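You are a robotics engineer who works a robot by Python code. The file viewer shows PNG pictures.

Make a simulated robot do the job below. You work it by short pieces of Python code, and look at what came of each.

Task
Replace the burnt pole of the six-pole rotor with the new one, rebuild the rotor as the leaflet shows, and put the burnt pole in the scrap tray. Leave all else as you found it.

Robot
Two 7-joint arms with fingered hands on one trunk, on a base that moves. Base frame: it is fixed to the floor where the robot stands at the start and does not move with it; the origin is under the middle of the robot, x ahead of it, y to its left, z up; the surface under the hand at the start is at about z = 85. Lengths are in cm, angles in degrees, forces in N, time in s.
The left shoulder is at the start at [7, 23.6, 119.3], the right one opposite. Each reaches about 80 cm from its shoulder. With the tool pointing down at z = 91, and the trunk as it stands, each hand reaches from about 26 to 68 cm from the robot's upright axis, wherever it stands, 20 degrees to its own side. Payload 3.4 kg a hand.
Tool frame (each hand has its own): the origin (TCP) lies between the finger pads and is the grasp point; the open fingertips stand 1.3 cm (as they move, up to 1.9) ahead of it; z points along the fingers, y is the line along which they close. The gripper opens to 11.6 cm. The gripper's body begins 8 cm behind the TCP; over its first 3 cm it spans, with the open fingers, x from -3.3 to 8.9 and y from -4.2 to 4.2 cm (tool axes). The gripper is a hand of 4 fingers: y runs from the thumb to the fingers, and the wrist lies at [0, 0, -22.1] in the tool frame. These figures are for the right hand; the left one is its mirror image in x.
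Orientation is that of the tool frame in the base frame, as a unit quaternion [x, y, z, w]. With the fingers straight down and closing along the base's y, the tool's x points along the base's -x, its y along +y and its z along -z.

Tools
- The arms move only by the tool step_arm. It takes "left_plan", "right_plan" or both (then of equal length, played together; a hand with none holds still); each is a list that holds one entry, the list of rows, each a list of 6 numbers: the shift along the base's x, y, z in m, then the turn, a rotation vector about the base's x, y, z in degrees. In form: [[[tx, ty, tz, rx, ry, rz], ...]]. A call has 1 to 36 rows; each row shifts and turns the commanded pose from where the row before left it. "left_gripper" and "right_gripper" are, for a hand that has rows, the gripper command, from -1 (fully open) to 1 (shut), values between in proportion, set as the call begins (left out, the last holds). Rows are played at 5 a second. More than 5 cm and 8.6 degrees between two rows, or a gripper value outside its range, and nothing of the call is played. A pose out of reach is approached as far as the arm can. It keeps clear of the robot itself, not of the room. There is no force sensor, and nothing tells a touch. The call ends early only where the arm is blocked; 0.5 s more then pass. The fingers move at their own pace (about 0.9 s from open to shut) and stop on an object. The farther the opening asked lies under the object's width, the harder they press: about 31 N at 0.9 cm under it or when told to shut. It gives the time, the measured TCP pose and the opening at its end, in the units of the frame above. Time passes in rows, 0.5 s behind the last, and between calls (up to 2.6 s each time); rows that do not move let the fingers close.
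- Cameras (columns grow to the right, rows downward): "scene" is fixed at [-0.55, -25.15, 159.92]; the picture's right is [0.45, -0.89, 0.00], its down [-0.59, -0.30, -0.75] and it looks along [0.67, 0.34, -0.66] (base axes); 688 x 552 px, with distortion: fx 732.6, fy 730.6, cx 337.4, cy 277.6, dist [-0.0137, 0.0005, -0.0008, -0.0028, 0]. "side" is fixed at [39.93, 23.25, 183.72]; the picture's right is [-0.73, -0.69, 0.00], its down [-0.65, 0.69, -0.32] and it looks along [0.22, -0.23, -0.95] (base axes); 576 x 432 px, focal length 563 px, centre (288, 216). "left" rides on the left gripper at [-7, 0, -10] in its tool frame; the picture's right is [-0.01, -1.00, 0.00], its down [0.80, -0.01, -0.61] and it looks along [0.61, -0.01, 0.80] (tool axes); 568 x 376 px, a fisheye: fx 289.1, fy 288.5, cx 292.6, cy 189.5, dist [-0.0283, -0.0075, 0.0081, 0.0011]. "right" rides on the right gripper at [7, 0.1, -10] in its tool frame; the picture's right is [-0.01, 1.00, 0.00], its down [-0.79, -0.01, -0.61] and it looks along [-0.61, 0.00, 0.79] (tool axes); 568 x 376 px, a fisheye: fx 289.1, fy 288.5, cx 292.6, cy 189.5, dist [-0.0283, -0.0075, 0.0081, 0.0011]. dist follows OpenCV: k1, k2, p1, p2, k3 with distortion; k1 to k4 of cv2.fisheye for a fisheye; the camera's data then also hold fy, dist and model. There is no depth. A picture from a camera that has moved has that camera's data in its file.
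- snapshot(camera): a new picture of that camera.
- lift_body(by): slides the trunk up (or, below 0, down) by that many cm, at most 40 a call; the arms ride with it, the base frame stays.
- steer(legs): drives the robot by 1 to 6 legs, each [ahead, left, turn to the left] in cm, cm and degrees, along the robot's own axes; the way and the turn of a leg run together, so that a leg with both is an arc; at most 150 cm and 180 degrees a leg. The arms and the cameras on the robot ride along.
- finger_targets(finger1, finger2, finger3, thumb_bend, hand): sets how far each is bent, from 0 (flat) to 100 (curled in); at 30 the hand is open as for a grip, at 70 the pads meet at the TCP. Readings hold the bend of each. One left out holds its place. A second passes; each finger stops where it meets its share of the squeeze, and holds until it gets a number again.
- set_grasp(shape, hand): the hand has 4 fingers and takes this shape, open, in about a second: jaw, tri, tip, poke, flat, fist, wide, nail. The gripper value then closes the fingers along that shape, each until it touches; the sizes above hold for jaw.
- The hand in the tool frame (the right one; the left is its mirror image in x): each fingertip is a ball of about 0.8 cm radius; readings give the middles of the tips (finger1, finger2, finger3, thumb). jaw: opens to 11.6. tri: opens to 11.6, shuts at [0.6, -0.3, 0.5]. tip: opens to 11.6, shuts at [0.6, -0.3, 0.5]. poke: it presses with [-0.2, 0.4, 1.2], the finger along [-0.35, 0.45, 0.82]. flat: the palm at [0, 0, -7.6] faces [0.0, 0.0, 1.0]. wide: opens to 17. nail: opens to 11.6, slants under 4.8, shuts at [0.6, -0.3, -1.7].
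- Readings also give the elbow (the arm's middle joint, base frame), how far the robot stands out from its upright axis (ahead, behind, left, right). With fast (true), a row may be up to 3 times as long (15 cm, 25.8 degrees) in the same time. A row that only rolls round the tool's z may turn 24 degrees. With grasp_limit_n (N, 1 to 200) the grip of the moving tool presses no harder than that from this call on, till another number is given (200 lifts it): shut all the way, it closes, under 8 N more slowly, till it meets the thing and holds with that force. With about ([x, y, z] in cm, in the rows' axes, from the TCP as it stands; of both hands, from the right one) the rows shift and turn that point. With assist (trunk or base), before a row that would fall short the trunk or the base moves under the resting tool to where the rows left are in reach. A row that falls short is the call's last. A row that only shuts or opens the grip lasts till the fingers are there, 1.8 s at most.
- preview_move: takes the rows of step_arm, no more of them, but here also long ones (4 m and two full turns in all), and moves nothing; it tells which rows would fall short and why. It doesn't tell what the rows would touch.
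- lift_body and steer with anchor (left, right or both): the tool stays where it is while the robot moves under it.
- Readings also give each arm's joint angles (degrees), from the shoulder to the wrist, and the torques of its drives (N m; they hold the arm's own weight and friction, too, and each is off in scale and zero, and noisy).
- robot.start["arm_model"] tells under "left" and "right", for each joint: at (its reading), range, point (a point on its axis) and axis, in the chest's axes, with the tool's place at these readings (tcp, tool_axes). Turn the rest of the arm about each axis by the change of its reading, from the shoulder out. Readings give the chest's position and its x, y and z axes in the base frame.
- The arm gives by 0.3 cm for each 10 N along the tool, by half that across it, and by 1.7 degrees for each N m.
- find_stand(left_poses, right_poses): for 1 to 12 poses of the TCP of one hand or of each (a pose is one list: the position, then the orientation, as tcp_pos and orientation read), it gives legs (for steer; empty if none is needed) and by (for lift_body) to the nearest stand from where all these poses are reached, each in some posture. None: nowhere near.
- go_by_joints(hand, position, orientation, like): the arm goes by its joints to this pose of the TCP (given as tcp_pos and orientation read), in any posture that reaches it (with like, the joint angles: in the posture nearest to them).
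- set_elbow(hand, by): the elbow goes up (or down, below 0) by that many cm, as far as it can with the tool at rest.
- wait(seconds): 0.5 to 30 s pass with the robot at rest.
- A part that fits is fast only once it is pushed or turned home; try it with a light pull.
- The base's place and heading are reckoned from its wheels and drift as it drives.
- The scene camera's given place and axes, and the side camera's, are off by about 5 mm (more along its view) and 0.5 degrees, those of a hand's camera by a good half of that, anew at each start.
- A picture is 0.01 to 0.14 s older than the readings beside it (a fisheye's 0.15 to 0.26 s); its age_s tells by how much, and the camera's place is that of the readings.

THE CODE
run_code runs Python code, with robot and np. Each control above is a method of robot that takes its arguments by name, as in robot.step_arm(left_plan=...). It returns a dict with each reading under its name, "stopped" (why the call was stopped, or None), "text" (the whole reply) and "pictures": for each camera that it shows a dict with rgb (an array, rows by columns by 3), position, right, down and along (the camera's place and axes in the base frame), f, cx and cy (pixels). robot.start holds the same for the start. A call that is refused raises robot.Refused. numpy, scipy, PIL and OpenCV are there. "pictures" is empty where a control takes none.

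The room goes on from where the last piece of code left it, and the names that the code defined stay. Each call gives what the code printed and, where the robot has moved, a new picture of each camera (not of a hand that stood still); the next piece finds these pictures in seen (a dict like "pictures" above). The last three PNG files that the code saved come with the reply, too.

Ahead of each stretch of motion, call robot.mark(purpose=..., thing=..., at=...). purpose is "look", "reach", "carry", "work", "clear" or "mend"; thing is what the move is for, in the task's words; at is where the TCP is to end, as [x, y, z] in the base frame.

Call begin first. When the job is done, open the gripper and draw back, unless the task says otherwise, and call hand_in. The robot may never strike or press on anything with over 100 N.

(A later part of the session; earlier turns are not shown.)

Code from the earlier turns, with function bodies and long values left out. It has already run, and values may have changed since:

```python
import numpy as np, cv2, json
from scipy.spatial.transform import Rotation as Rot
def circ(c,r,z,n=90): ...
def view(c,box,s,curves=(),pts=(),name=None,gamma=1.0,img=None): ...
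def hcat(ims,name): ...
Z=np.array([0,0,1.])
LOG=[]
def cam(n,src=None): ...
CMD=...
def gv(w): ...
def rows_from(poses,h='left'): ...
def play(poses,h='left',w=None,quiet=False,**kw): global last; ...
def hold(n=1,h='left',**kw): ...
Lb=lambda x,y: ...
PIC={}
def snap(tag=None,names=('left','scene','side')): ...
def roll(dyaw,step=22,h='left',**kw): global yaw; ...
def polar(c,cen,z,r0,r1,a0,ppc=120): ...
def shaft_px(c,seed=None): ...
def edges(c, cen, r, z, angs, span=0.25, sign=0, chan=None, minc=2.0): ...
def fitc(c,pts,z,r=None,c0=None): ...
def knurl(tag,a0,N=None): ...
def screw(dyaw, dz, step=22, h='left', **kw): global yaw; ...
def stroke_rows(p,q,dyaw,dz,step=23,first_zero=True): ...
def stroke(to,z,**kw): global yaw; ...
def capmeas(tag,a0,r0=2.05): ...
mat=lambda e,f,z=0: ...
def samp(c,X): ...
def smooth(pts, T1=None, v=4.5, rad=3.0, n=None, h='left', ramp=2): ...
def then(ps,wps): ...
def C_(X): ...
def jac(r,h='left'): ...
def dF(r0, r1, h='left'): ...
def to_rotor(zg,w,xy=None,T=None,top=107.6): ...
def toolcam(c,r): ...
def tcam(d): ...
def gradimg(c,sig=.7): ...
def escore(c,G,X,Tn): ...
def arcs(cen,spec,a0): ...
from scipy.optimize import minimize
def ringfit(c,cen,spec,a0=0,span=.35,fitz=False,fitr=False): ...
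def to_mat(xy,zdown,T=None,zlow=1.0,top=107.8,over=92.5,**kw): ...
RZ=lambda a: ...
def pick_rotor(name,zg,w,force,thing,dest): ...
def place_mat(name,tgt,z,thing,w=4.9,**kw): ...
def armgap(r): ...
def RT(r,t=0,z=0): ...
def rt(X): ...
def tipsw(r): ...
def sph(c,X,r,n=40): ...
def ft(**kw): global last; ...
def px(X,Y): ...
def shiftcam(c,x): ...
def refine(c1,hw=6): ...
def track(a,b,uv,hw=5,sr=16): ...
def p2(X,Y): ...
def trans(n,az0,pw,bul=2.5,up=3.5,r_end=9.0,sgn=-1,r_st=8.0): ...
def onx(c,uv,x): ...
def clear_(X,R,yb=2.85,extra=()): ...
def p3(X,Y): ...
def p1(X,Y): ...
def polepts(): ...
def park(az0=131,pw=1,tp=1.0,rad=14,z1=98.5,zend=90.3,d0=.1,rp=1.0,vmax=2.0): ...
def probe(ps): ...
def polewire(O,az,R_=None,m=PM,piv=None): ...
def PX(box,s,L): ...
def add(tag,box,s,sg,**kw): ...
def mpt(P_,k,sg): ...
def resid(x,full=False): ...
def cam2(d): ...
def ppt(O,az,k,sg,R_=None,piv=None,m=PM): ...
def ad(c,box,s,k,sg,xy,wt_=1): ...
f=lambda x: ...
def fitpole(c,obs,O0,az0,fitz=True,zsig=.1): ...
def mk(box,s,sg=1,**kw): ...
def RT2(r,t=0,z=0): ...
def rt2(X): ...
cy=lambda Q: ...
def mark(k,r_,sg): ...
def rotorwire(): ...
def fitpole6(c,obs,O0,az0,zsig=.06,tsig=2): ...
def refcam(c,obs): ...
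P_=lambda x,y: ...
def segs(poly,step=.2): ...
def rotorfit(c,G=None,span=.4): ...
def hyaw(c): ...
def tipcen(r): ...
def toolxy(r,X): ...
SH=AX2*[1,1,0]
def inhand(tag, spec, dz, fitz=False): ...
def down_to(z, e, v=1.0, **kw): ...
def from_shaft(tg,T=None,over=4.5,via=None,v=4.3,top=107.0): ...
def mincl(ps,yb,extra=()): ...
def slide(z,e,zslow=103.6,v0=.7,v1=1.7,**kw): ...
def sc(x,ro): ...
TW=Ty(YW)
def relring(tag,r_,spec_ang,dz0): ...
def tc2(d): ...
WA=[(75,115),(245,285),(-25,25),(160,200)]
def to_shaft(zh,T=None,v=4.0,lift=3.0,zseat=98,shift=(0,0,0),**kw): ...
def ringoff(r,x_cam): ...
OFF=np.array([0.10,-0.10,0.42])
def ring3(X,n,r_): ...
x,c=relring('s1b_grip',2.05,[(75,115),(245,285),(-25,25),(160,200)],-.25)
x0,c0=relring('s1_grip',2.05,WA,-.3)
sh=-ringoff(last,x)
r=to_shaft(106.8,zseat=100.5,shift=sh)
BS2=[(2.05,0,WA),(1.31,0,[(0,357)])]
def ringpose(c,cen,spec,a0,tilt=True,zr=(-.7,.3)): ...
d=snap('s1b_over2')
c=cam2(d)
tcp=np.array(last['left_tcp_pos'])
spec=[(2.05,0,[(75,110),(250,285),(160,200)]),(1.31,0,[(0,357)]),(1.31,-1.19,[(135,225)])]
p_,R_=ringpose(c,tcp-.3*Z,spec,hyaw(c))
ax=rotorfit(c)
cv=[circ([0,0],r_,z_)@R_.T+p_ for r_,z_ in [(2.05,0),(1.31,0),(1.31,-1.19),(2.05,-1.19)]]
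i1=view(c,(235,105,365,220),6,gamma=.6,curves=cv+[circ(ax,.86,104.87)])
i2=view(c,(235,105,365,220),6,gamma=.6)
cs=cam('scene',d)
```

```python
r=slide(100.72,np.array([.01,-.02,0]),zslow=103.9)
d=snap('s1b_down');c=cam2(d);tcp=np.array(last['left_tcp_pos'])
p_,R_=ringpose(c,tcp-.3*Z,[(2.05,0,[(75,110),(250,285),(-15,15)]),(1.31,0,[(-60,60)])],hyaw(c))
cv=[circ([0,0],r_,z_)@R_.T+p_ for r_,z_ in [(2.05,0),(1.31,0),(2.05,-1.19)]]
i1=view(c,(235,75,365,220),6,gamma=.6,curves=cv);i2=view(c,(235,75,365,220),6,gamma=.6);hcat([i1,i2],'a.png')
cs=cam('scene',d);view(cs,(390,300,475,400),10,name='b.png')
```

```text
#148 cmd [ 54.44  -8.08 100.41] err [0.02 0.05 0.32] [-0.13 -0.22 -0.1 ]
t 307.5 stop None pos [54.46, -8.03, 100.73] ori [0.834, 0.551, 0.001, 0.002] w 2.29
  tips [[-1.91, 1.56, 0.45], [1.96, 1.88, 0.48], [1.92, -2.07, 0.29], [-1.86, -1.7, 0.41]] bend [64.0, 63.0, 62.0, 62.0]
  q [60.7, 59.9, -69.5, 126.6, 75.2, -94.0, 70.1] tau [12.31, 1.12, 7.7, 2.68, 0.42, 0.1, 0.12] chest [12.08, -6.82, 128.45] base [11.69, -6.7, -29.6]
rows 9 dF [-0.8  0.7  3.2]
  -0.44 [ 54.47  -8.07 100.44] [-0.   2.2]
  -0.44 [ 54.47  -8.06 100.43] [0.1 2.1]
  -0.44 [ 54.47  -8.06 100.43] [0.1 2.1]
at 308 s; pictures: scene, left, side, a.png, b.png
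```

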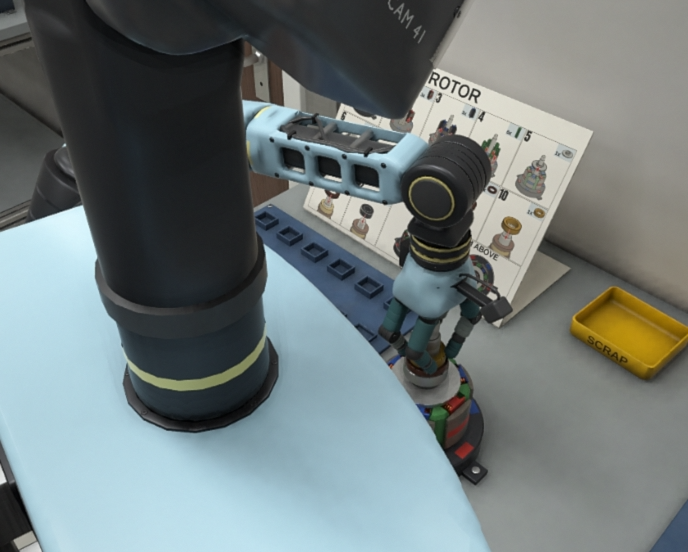

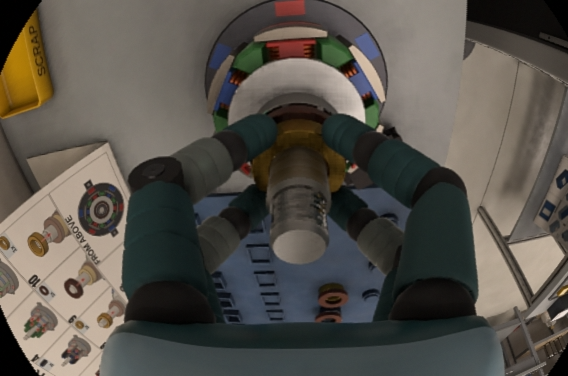

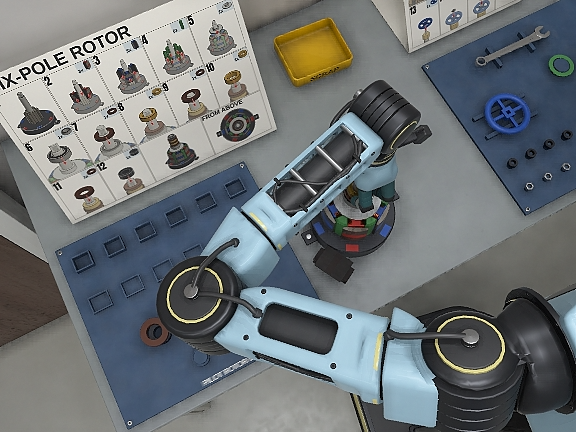

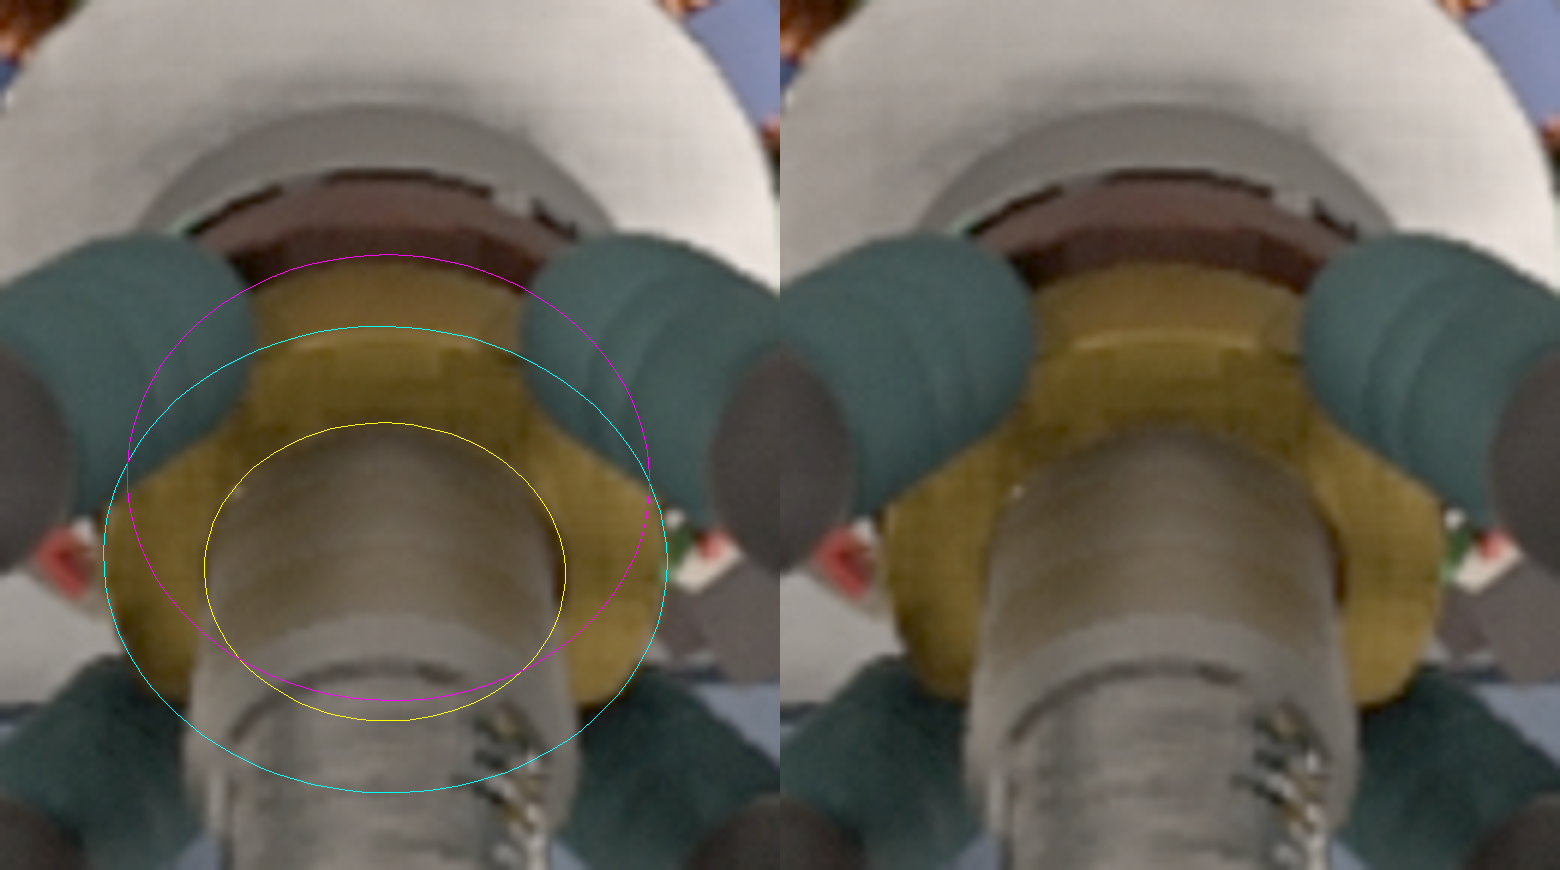

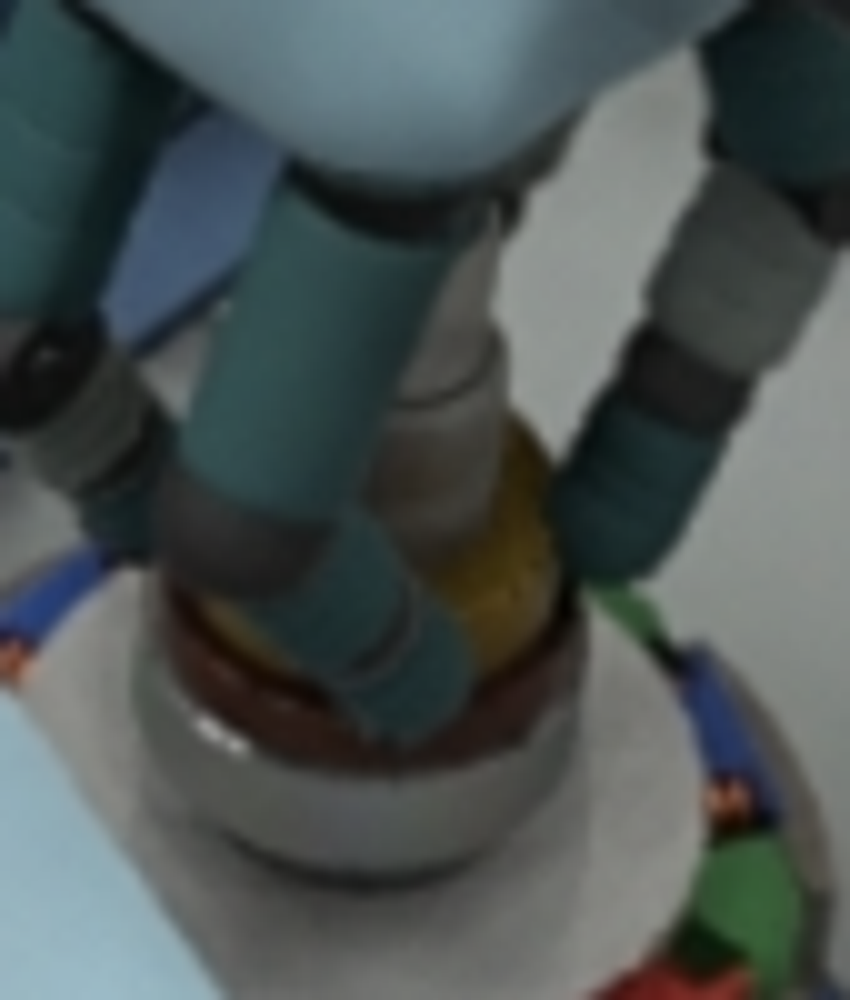

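```python
B2=np.array([61.4,24.0,0])
robot.mark(purpose='clear',thing='first brass spacer',at=[54.49,-8.09,100.7])
r=hold(1,w=4.4)
OFF[:]=[0.0,-0.08,0.35]
ps=from_shaft(B2+89.9*Z,T=TW,over=3.0)
print(len(ps),mincl(ps,3.1))
t=robot.preview_move(left_plan=[rows_from(ps+[(ps[-1][0]-2.1*Z,ps[-1][1])],'left')])['text'];print(t);assert t.startswith('every')
robot.mark(purpose='reach',thing='second washer',at=[61.4,24.0,87.8])
r=play(ps)
d=snap('b2b_hover');c=cam2(d);tcp=np.array(last['left_tcp_pos'])
p_,R_=ringpose(c,B2+87.95*Z,[(2.32,0,WA),(1.3,0,[(0,357)])],hyaw(c),tilt=False,zr=(-.4,.2))
print('tcp',tcp,'off',tcp-CMD['left'][0])
view(c,(195,40,405,260),4.6,gamma=.7,name='a.png',curves=[circ(p_,2.32,p_[2]),circ(p_,1.3,p_[2]),circ(p_,2.05,85.88),circ(p_,1.31,85.88)])
cs=cam('scene',d);view(cs,(390,300,475,400),10,name='b.png')
```

```text
#149 cmd [ 54.44  -8.08 100.41] err [0.02 0.04 0.36] [-0.13 -0.22 -0.1 ]
t 308.8 stop None pos [54.46, -8.04, 100.77] ori [0.834, 0.551, 0.001, 0.002] w 4.48
  tips [[-1.89, 2.99, 0.47], [1.84, 3.03, 0.5], [1.92, -3.04, 0.47], [-1.98, -3.02, 0.41]] bend [55.0, 55.0, 55.0, 54.0]
  q [60.8, 59.9, -69.4, 126.7, 75.3, -94.0, 70.1] tau [11.74, 1.58, 7.1, 2.79, 0.36, 0.07, 0.08] chest [12.07, -6.83, 128.45] base [11.69, -6.7, -29.6]
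13 {'shaft': [1.6, 1.6, 1.3, 2.6, 5.7, 6.9, 7.4, 9.5, 12.5, 15.9, 19.4, 20.8, 21.0], 'body': [5.0, 7.8, 10.4, 9.8, 8.6, 8.4, 9.9, 12.5, 13.4, 14.6, 16.5, 17.1, 17.0]}
every row is in reach
left fingertips at the last pose, as now bent (base frame): [[63.4, 21.1, 87.4], [64.9, 24.6, 87.4], [59.4, 27.0, 87.4], [57.9, 23.5, 87.5]]
#150 cmd [61.4  24.08 89.55] err [0.03 0.03 0.45] [-0.29 -0.19 -0.1 ]
t 312.5 stop None pos [61.43, 24.11, 90.0] ori [0.834, 0.551, 0.0, 0.003] w 4.48
  tips [[-1.89, 2.99, 0.47], [1.84, 3.03, 0.5], [1.92, -3.04, 0.47], [-1.98, -3.02, 0.41]] bend [55.0, 55.0, 55.0, 54.0]
  q [46.8, 105.6, -85.1, 109.9, 88.0, -51.2, 11.9] tau [3.72, 5.73, 6.03, 0.46, 0.35, 0.14, 0.15] chest [11.88, -6.8, 127.81] base [11.69, -6.7, -29.6]
  -0.57 [61.41 24.18 88.08] [ 0.1 -1.6]
  -0.57 [61.41 24.18 88.08] [-4.2  4.1]
  -0.57 [61.41 24.18 88.08] [ 6.5 -7. ]
tcp [61.43 24.11 90.  ] off [0.03 0.03 0.45]
at 313 s; pictures: scene, left, side, a.png, b.png
```

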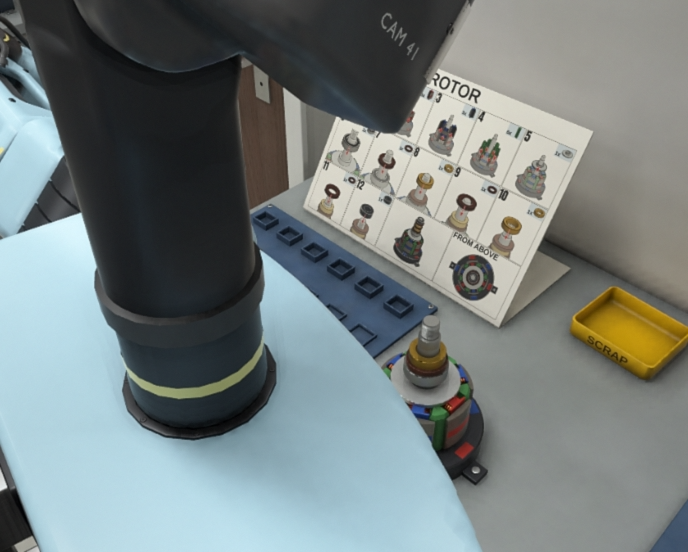

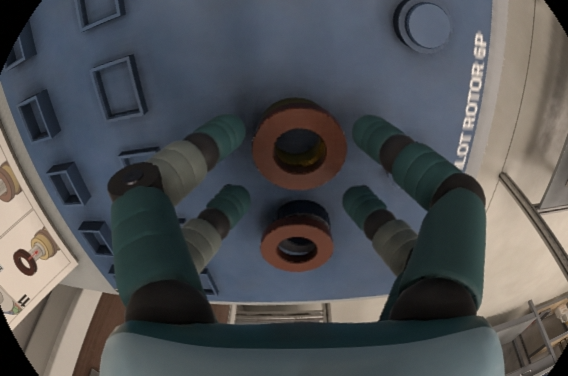

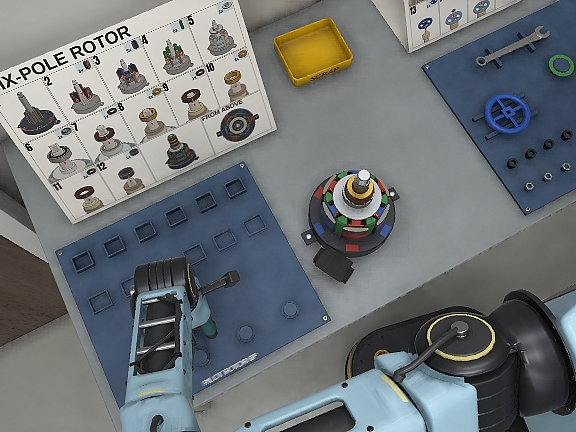

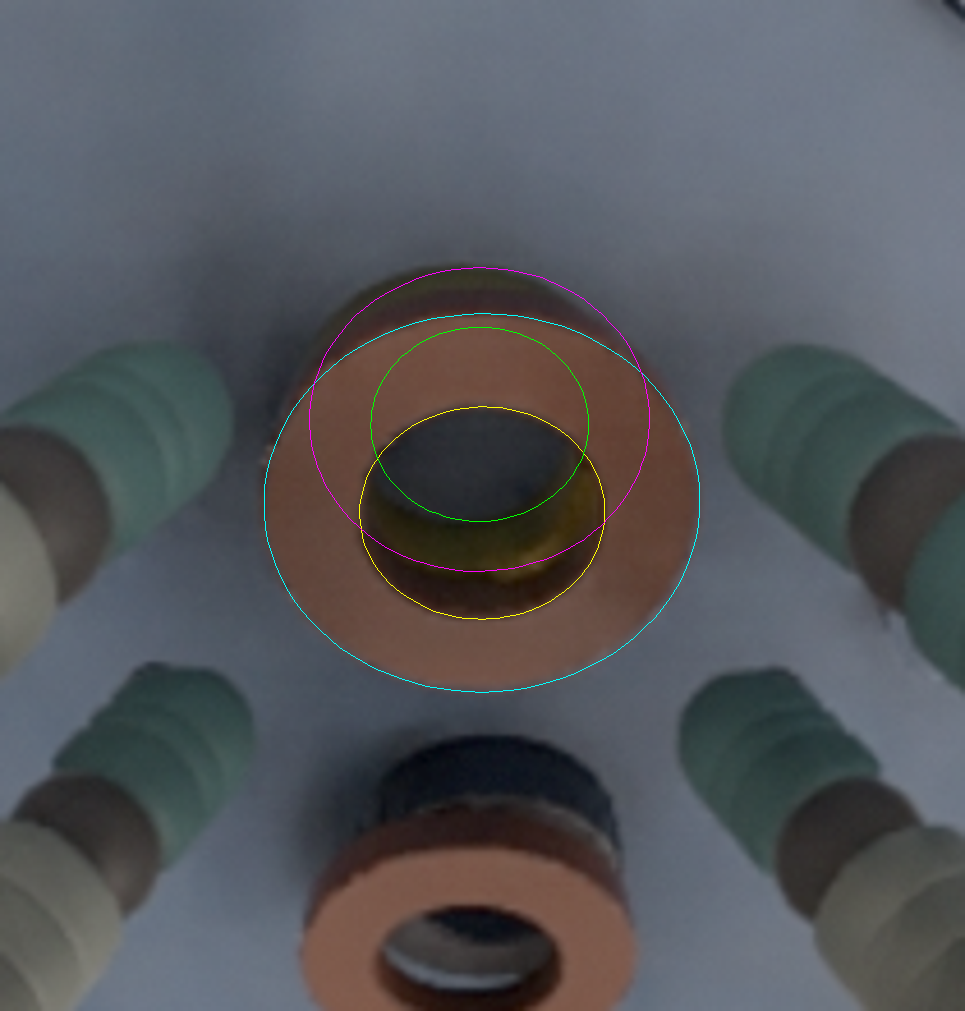

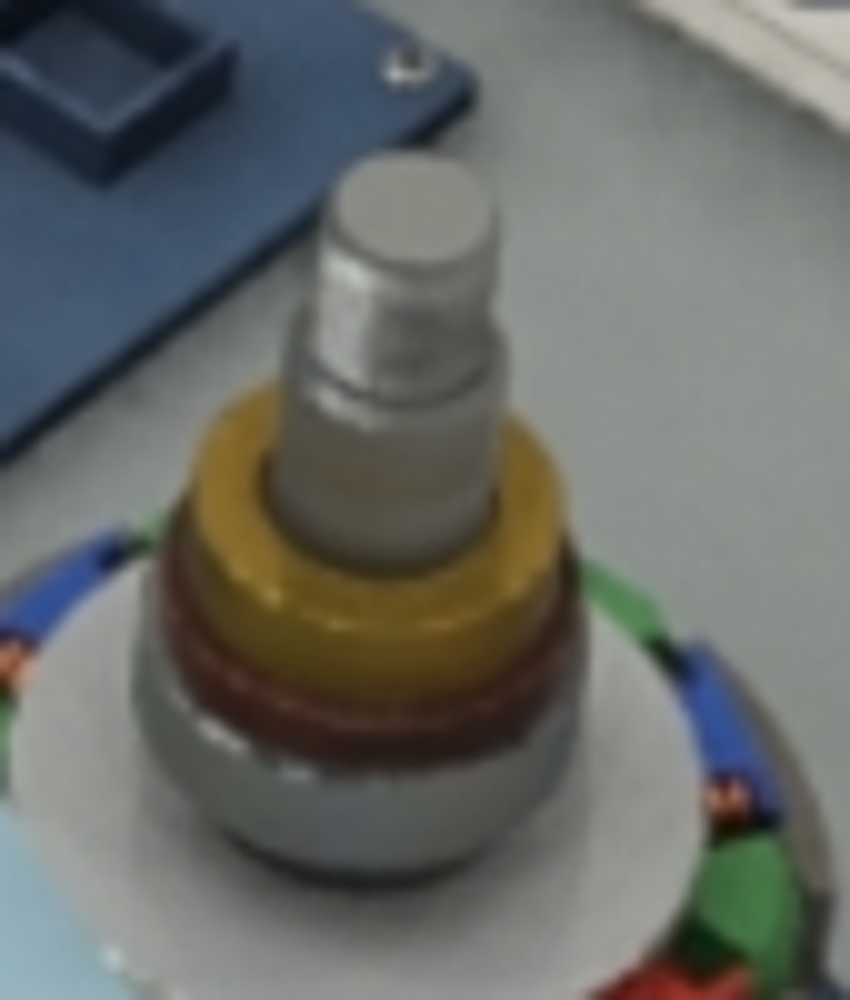

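```python
e=(p_-tcp)*[1,1,0]*.5
r0=last;p=CMD['left'][0];q=CMD['left'][1]
r=play([(p+e-1.86*t*Z,q) for t in (.3,.75,1.)]);print('dF',dF(r0,r))
d=snap('b2b_pre');x,c=relring('b2b_pre',2.32,WA,-.05);print('rel',x.round(2))
if -.22<x[2]<.12 and np.hypot(x[0],x[1])<.35:
    r=hold(1,w=0,grasp_limit_n=6)
    print(tipcen(r).round(2))
    d=snap('b2b_grip');x,c=relring('b2b_grip',2.32,WA,-.05);print('rel',x.round(2))
view(c,(195,60,405,260),4.6,gamma=.7,name='a.png',curves=[circ(x,2.32,x[2]),circ(x,1.31,x[2])])
x0,c0=relring('b2_grip',2.32,WA,-.05);print('orig',x0.round(2))
```

```text
#151 cmd [61.39 24.11 87.69] err [ 0.04 -0.13  0.48] [-0.29 -0.19 -0.1 ]
t 313.5 stop None pos [61.43, 23.98, 88.17] ori [0.834, 0.551, 0.0, 0.003] w 4.48
  tips [[-1.89, 2.99, 0.47], [1.84, 3.03, 0.5], [1.92, -3.04, 0.47], [-1.98, -3.02, 0.41]] bend [55.0, 55.0, 55.0, 54.0]
  q [45.7, 103.2, -86.5, 107.7, 87.0, -48.9, 12.5] tau [3.67, 5.57, 5.65, -0.42, 0.33, 0.15, 0.07] chest [11.89, -6.8, 127.81] base [11.69, -6.7, -29.6]
dF [ 0.6  0.6 -1.8]
rel [-0.15 -0.17 -0.35]
orig [ 0.12 -0.1   0.  ]
at 314 s; pictures: scene, left, side, a.png
```

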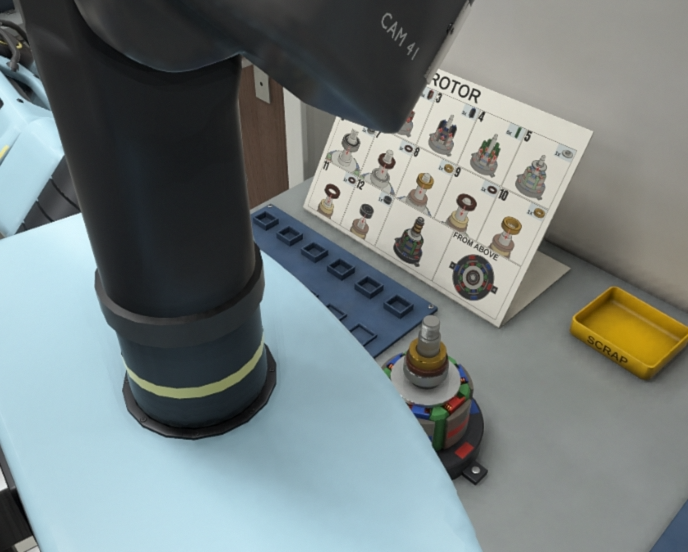

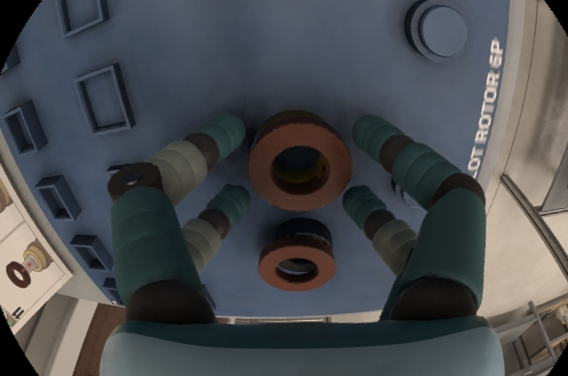

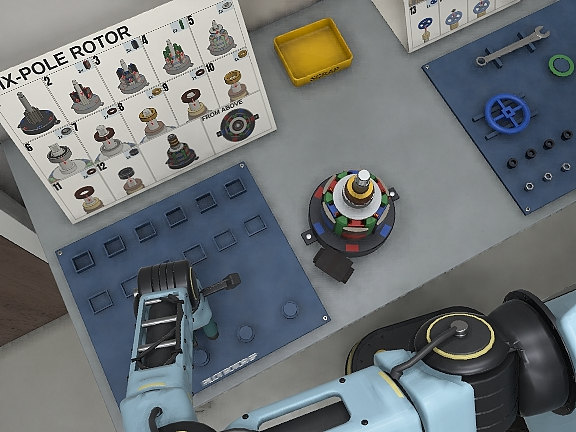

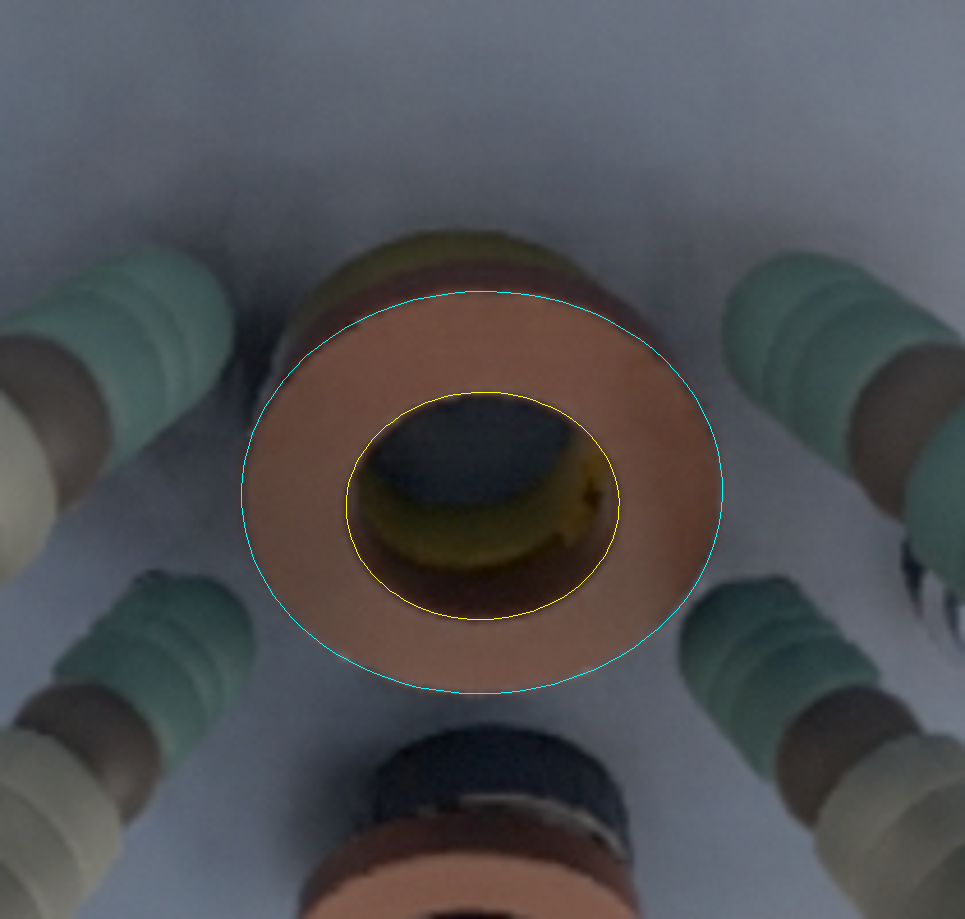

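```python
R=CMD['left'][1].as_matrix();e=(R@[.12,-.06,0])*[1,1,0]
p=CMD['left'][0];q=CMD['left'][1]
r=play([(p+e-.3*Z,q)])
d=snap('b2b_pre2');x,c=relring('b2b_pre2',2.32,WA,-.05);print('rel',x.round(2))
if -.22<x[2]<.14 and np.hypot(x[0],x[1])<.35:
    r=hold(1,w=0,grasp_limit_n=6)
    print(tipcen(r).round(2))
    d=snap('b2b_grip');x,c=relring('b2b_grip',2.32,WA,-.05);print('rel',x.round(2))
view(c,(195,60,405,260),4.6,gamma=.7,name='a.png',curves=[circ(x,2.32,x[2]),circ(x,1.31,x[2])])
```

```text
#152 cmd [61.38 24.25 87.39] err [-0.07 -0.05  0.43] [-0.29 -0.19 -0.1 ]
t 314.1 stop None pos [61.31, 24.2, 87.82] ori [0.834, 0.551, 0.0, 0.003] w 4.48
  tips [[-1.89, 2.99, 0.47], [1.84, 3.03, 0.5], [1.92, -3.04, 0.47], [-1.98, -3.02, 0.41]] bend [55.0, 55.0, 55.0, 54.0]
  q [45.3, 102.8, -86.9, 107.2, 86.9, -48.2, 12.3] tau [4.13, 5.56, 5.63, 0.42, 0.31, 0.21, 0.05] chest [11.88, -6.8, 127.81] base [11.69, -6.7, -29.6]
rel [-0.06 -0.12  0.05]
#153 cmd [61.38 24.25 87.39] err [-0.07 -0.05  0.42] [-0.29 -0.19 -0.1 ]
t 315.3 stop None pos [61.31, 24.2, 87.81] ori [0.834, 0.551, 0.0, 0.003] w 3.08
  tips [[-1.93, 2.19, 0.49], [1.87, 2.31, 0.55], [1.92, -2.45, 0.58], [-1.88, -2.32, 0.41]] bend [60.0, 60.0, 59.0, 59.0]
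  q [45.3, 102.8, -86.9, 107.2, 86.9, -48.2, 12.4] tau [4.56, 5.37, 5.88, 0.42, 0.31, 0.08, 0.08] chest [11.88, -6.8, 127.8] base [11.69, -6.7, -29.6]
[ 0.08 -0.07  3.  ]
rel [ 0.   -0.11  0.16]
at 315 s; pictures: scene, left, side, a.png
```

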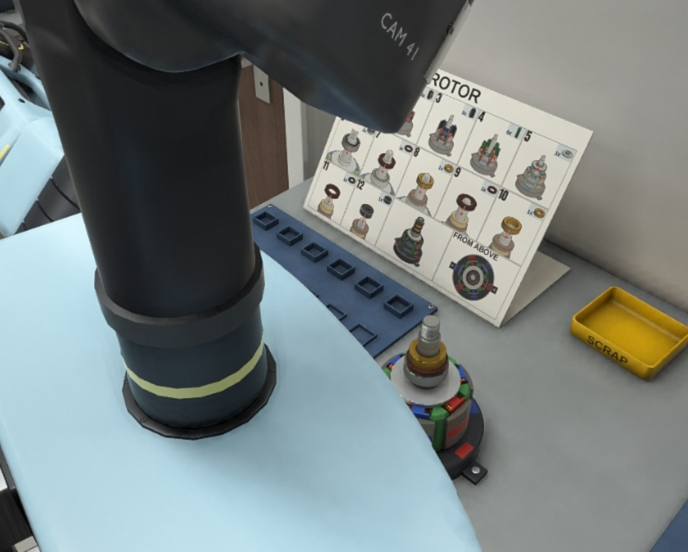

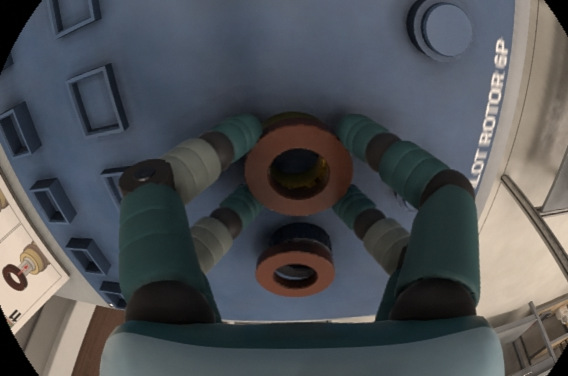

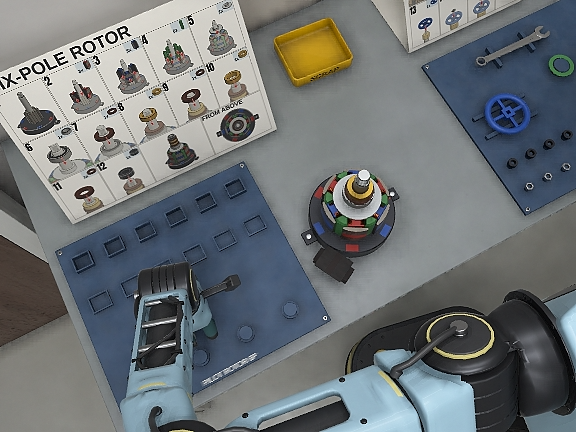

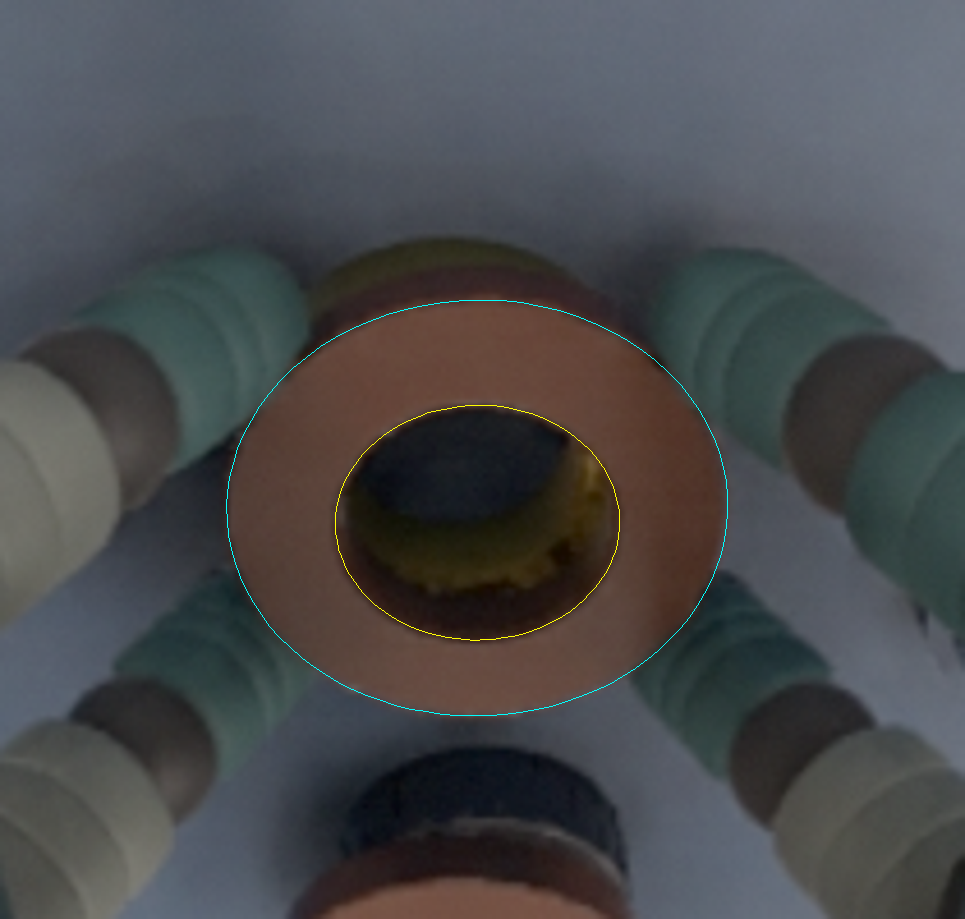

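```python
for i,L in enumerate(LOG):
    r_=L[3]
    if 2.7<r_['left_gripper_width']<3.2 and 100<r_['left_tcp_pos'][2]<104 : print(i,r_['time'],r_['left_tcp_pos'],tipcen(r_).round(2))
robot.mark(purpose='carry',thing='second washer',at=[54.49,-8.09,101.0])
sh=-ringoff(last,x);print(sh)
OFF[:]=[-0.04,-0.06,0.33]
r=to_shaft(106.6,zseat=100.8,shift=sh,lift=3.5)
d=snap('b2b_over');c=cam2(d);tcp=np.array(last['left_tcp_pos'])
WSP=[(2.32,0,[(75,110),(250,285),(160,200),(-20,20)]),(1.3,0,[(0,357)]),(1.3,-.7,[(135,225)])]
def check(tag,spec,dz,th,ro,ri=1.31):
    global p_,R_,ax
    d=PIC[tag];c=cam2(d);tcp=np.array(last['left_tcp_pos'])
    p_,R_=ringpose(c,tcp+dz*Z,spec,hyaw(c),zr=(-.5,.4))
    ax=rotorfit(c);bc=p_-th*R_[:,2];print('ax',ax.round(2),'bottom centre',bc.round(2),'tcp',tcp,'top dz %.2f'%(p_[2]-tcp[2]),'tips',tipcen(last).round(2))
    cv=[circ([0,0],r_,z_)@R_.T+p_ for r_,z_ in [(ro,0),(ri,0),(ri,-th),(ro,-th)]]
    i1=view(c,(235,95,365,225),6,gamma=.6,curves=cv+[circ(ax,.86,104.87)]);i2=view(c,(235,95,365,225),6,gamma=.6);hcat([i1,i2],'a.png')
    e=(ax-bc)*[1,1,0];print('e',e.round(2));return e
e=check('b2b_over',WSP,.1,.7,2.32)
```

```text
56 125.1 [54.47, -8.1, 103.23] [-0.05 -0.04  2.92]
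66 150.2 [54.62, -8.21, 101.14] [-0.07 -0.02  2.88]
67 151.5 [54.52, -8.14, 102.34] [-0.1  -0.04  2.89]
[ 0.07332776 -0.06221824 -0.        ]
#154 cmd [ 54.6   -8.09 106.27] err [-0.03 -0.13  0.45] [-0.13 -0.22 -0.1 ]
t 319.5 stop None pos [54.57, -8.22, 106.72] ori [0.834, 0.551, 0.001, 0.002] w 3.08
  tips [[-1.93, 2.19, 0.49], [1.92, 2.33, 0.41], [1.95, -2.33, 0.36], [-1.88, -2.32, 0.41]] bend [60.0, 60.0, 60.0, 59.0]
  q [66.0, 59.2, -63.4, 127.6, 83.5, -101.5, 71.4] tau [11.35, 0.93, 6.48, 1.74, 0.26, 0.23, 0.15] chest [11.98, -6.97, 128.53] base [11.69, -6.7, -29.6]
  -0.54 [ 54.66  -8.27 106.89] [ 0.8 -0.1]
  -0.54 [ 54.66  -8.27 106.89] [ 0.9 -0.1]
  -0.54 [ 54.66  -8.27 106.89] [ 0.8 -0.2]
ax [54.62 -8.18  0.  ] bottom centre [ 54.66  -8.26 106.19] tcp [ 54.57  -8.22 106.72] top dz 0.17 tips [ 0.05 -0.03  2.98]
e [-0.03  0.08 -0.  ]
at 320 s; pictures: scene, left, side, a.png
```

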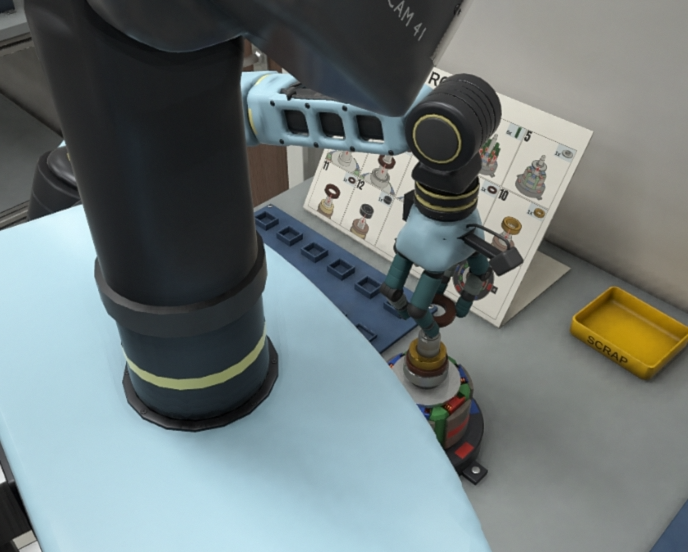

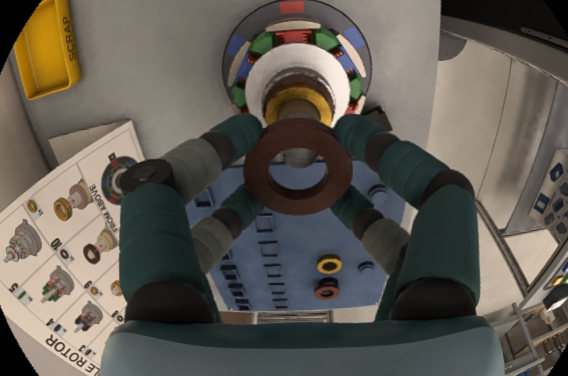

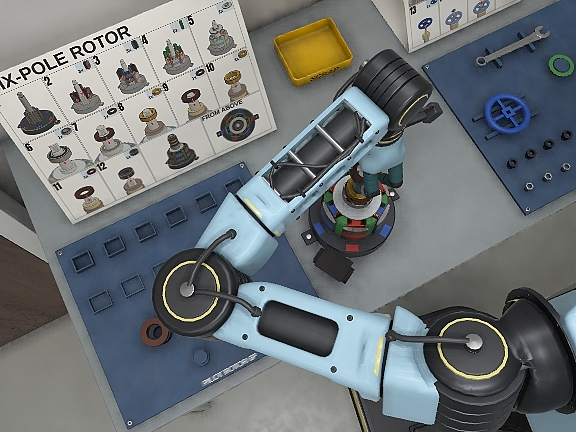

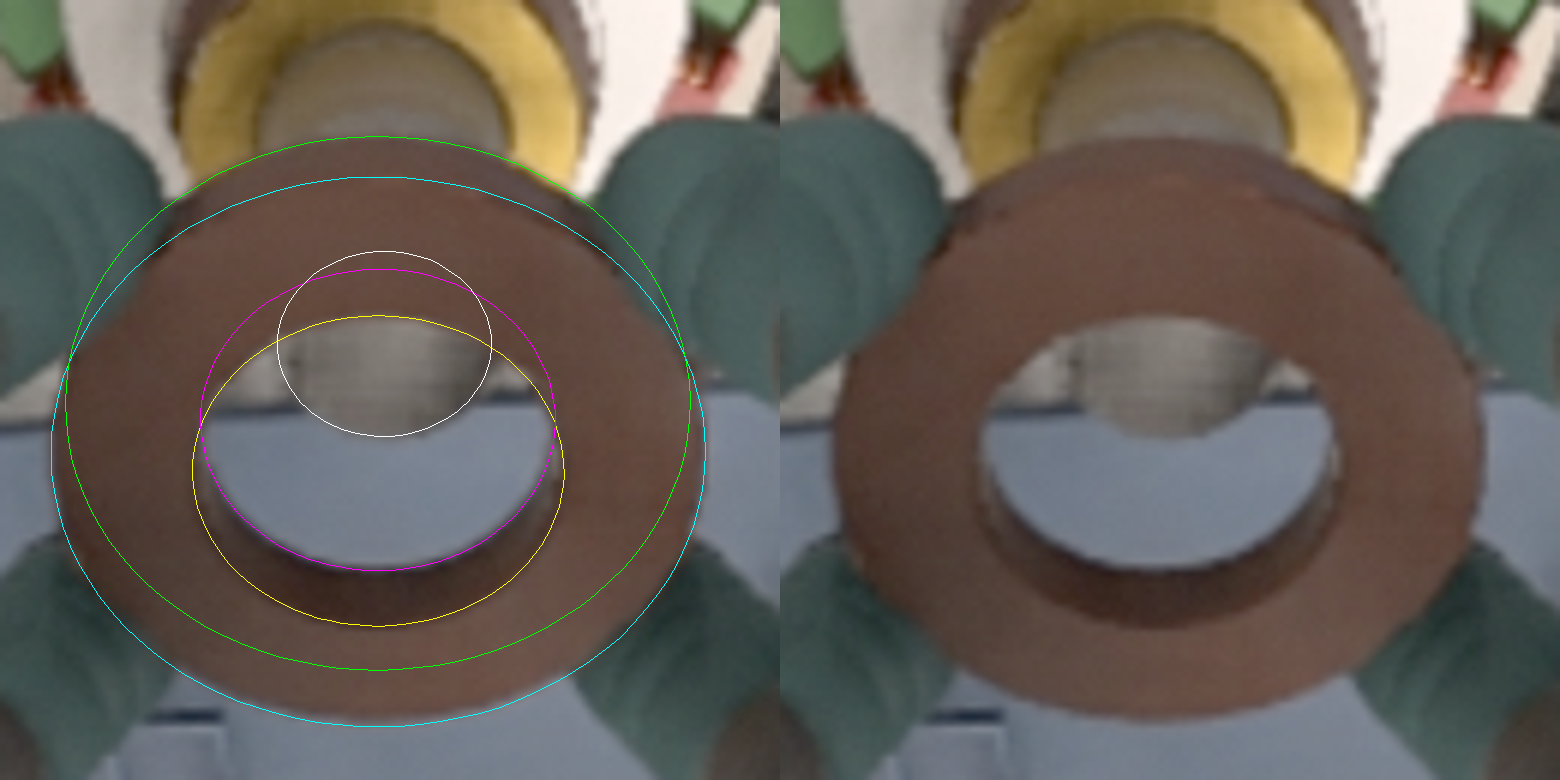

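```python
r=slide(101.08,np.array([-.05,.04,0]),zslow=103.0,v0=.8)
d=snap('b2b_down');c=cam2(d);tcp=np.array(last['left_tcp_pos'])
p_,R_=ringpose(c,tcp+.15*Z,[(2.32,0,[(75,110),(250,285),(-20,20)]),(1.3,0,[(-60,60)])],hyaw(c),zr=(-.4,.4))
cv=[circ([0,0],r_,z_)@R_.T+p_ for r_,z_ in [(2.32,0),(1.3,0),(2.32,-.7)]]
i1=view(c,(235,75,365,220),6,gamma=.6,curves=cv);i2=view(c,(235,75,365,220),6,gamma=.6);hcat([i1,i2],'a.png')
cs=cam('scene',d);view(cs,(390,300,475,400),10,name='b.png')
```

```text
#155 cmd [ 54.55  -8.05 100.63] err [-0.05 -0.12  0.54] [-0.13 -0.22 -0.1 ]
t 321.7 stop None pos [54.5, -8.17, 101.17] ori [0.834, 0.551, 0.001, 0.002] w 3.08
  tips [[-1.93, 2.19, 0.49], [1.92, 2.33, 0.41], [1.95, -2.33, 0.36], [-1.88, -2.32, 0.41]] bend [60.0, 60.0, 60.0, 59.0]
  q [59.7, 59.7, -67.6, 126.7, 75.4, -95.1, 69.9] tau [10.7, 1.62, 6.92, 2.43, 0.27, 0.2, 0.12] chest [11.98, -6.97, 128.52] base [11.69, -6.7, -29.6]
rows 9 dF [-0.1  0.4  0.4]
  -0.45 [ 54.54  -8.13 101.27] [-2.5  1.4]
  -0.45 [ 54.54  -8.13 101.27] [-2.6  1.3]
  -0.45 [ 54.54  -8.13 101.27] [-2.5  1.4]
at 322 s; pictures: scene, left, side, a.png, b.png
```

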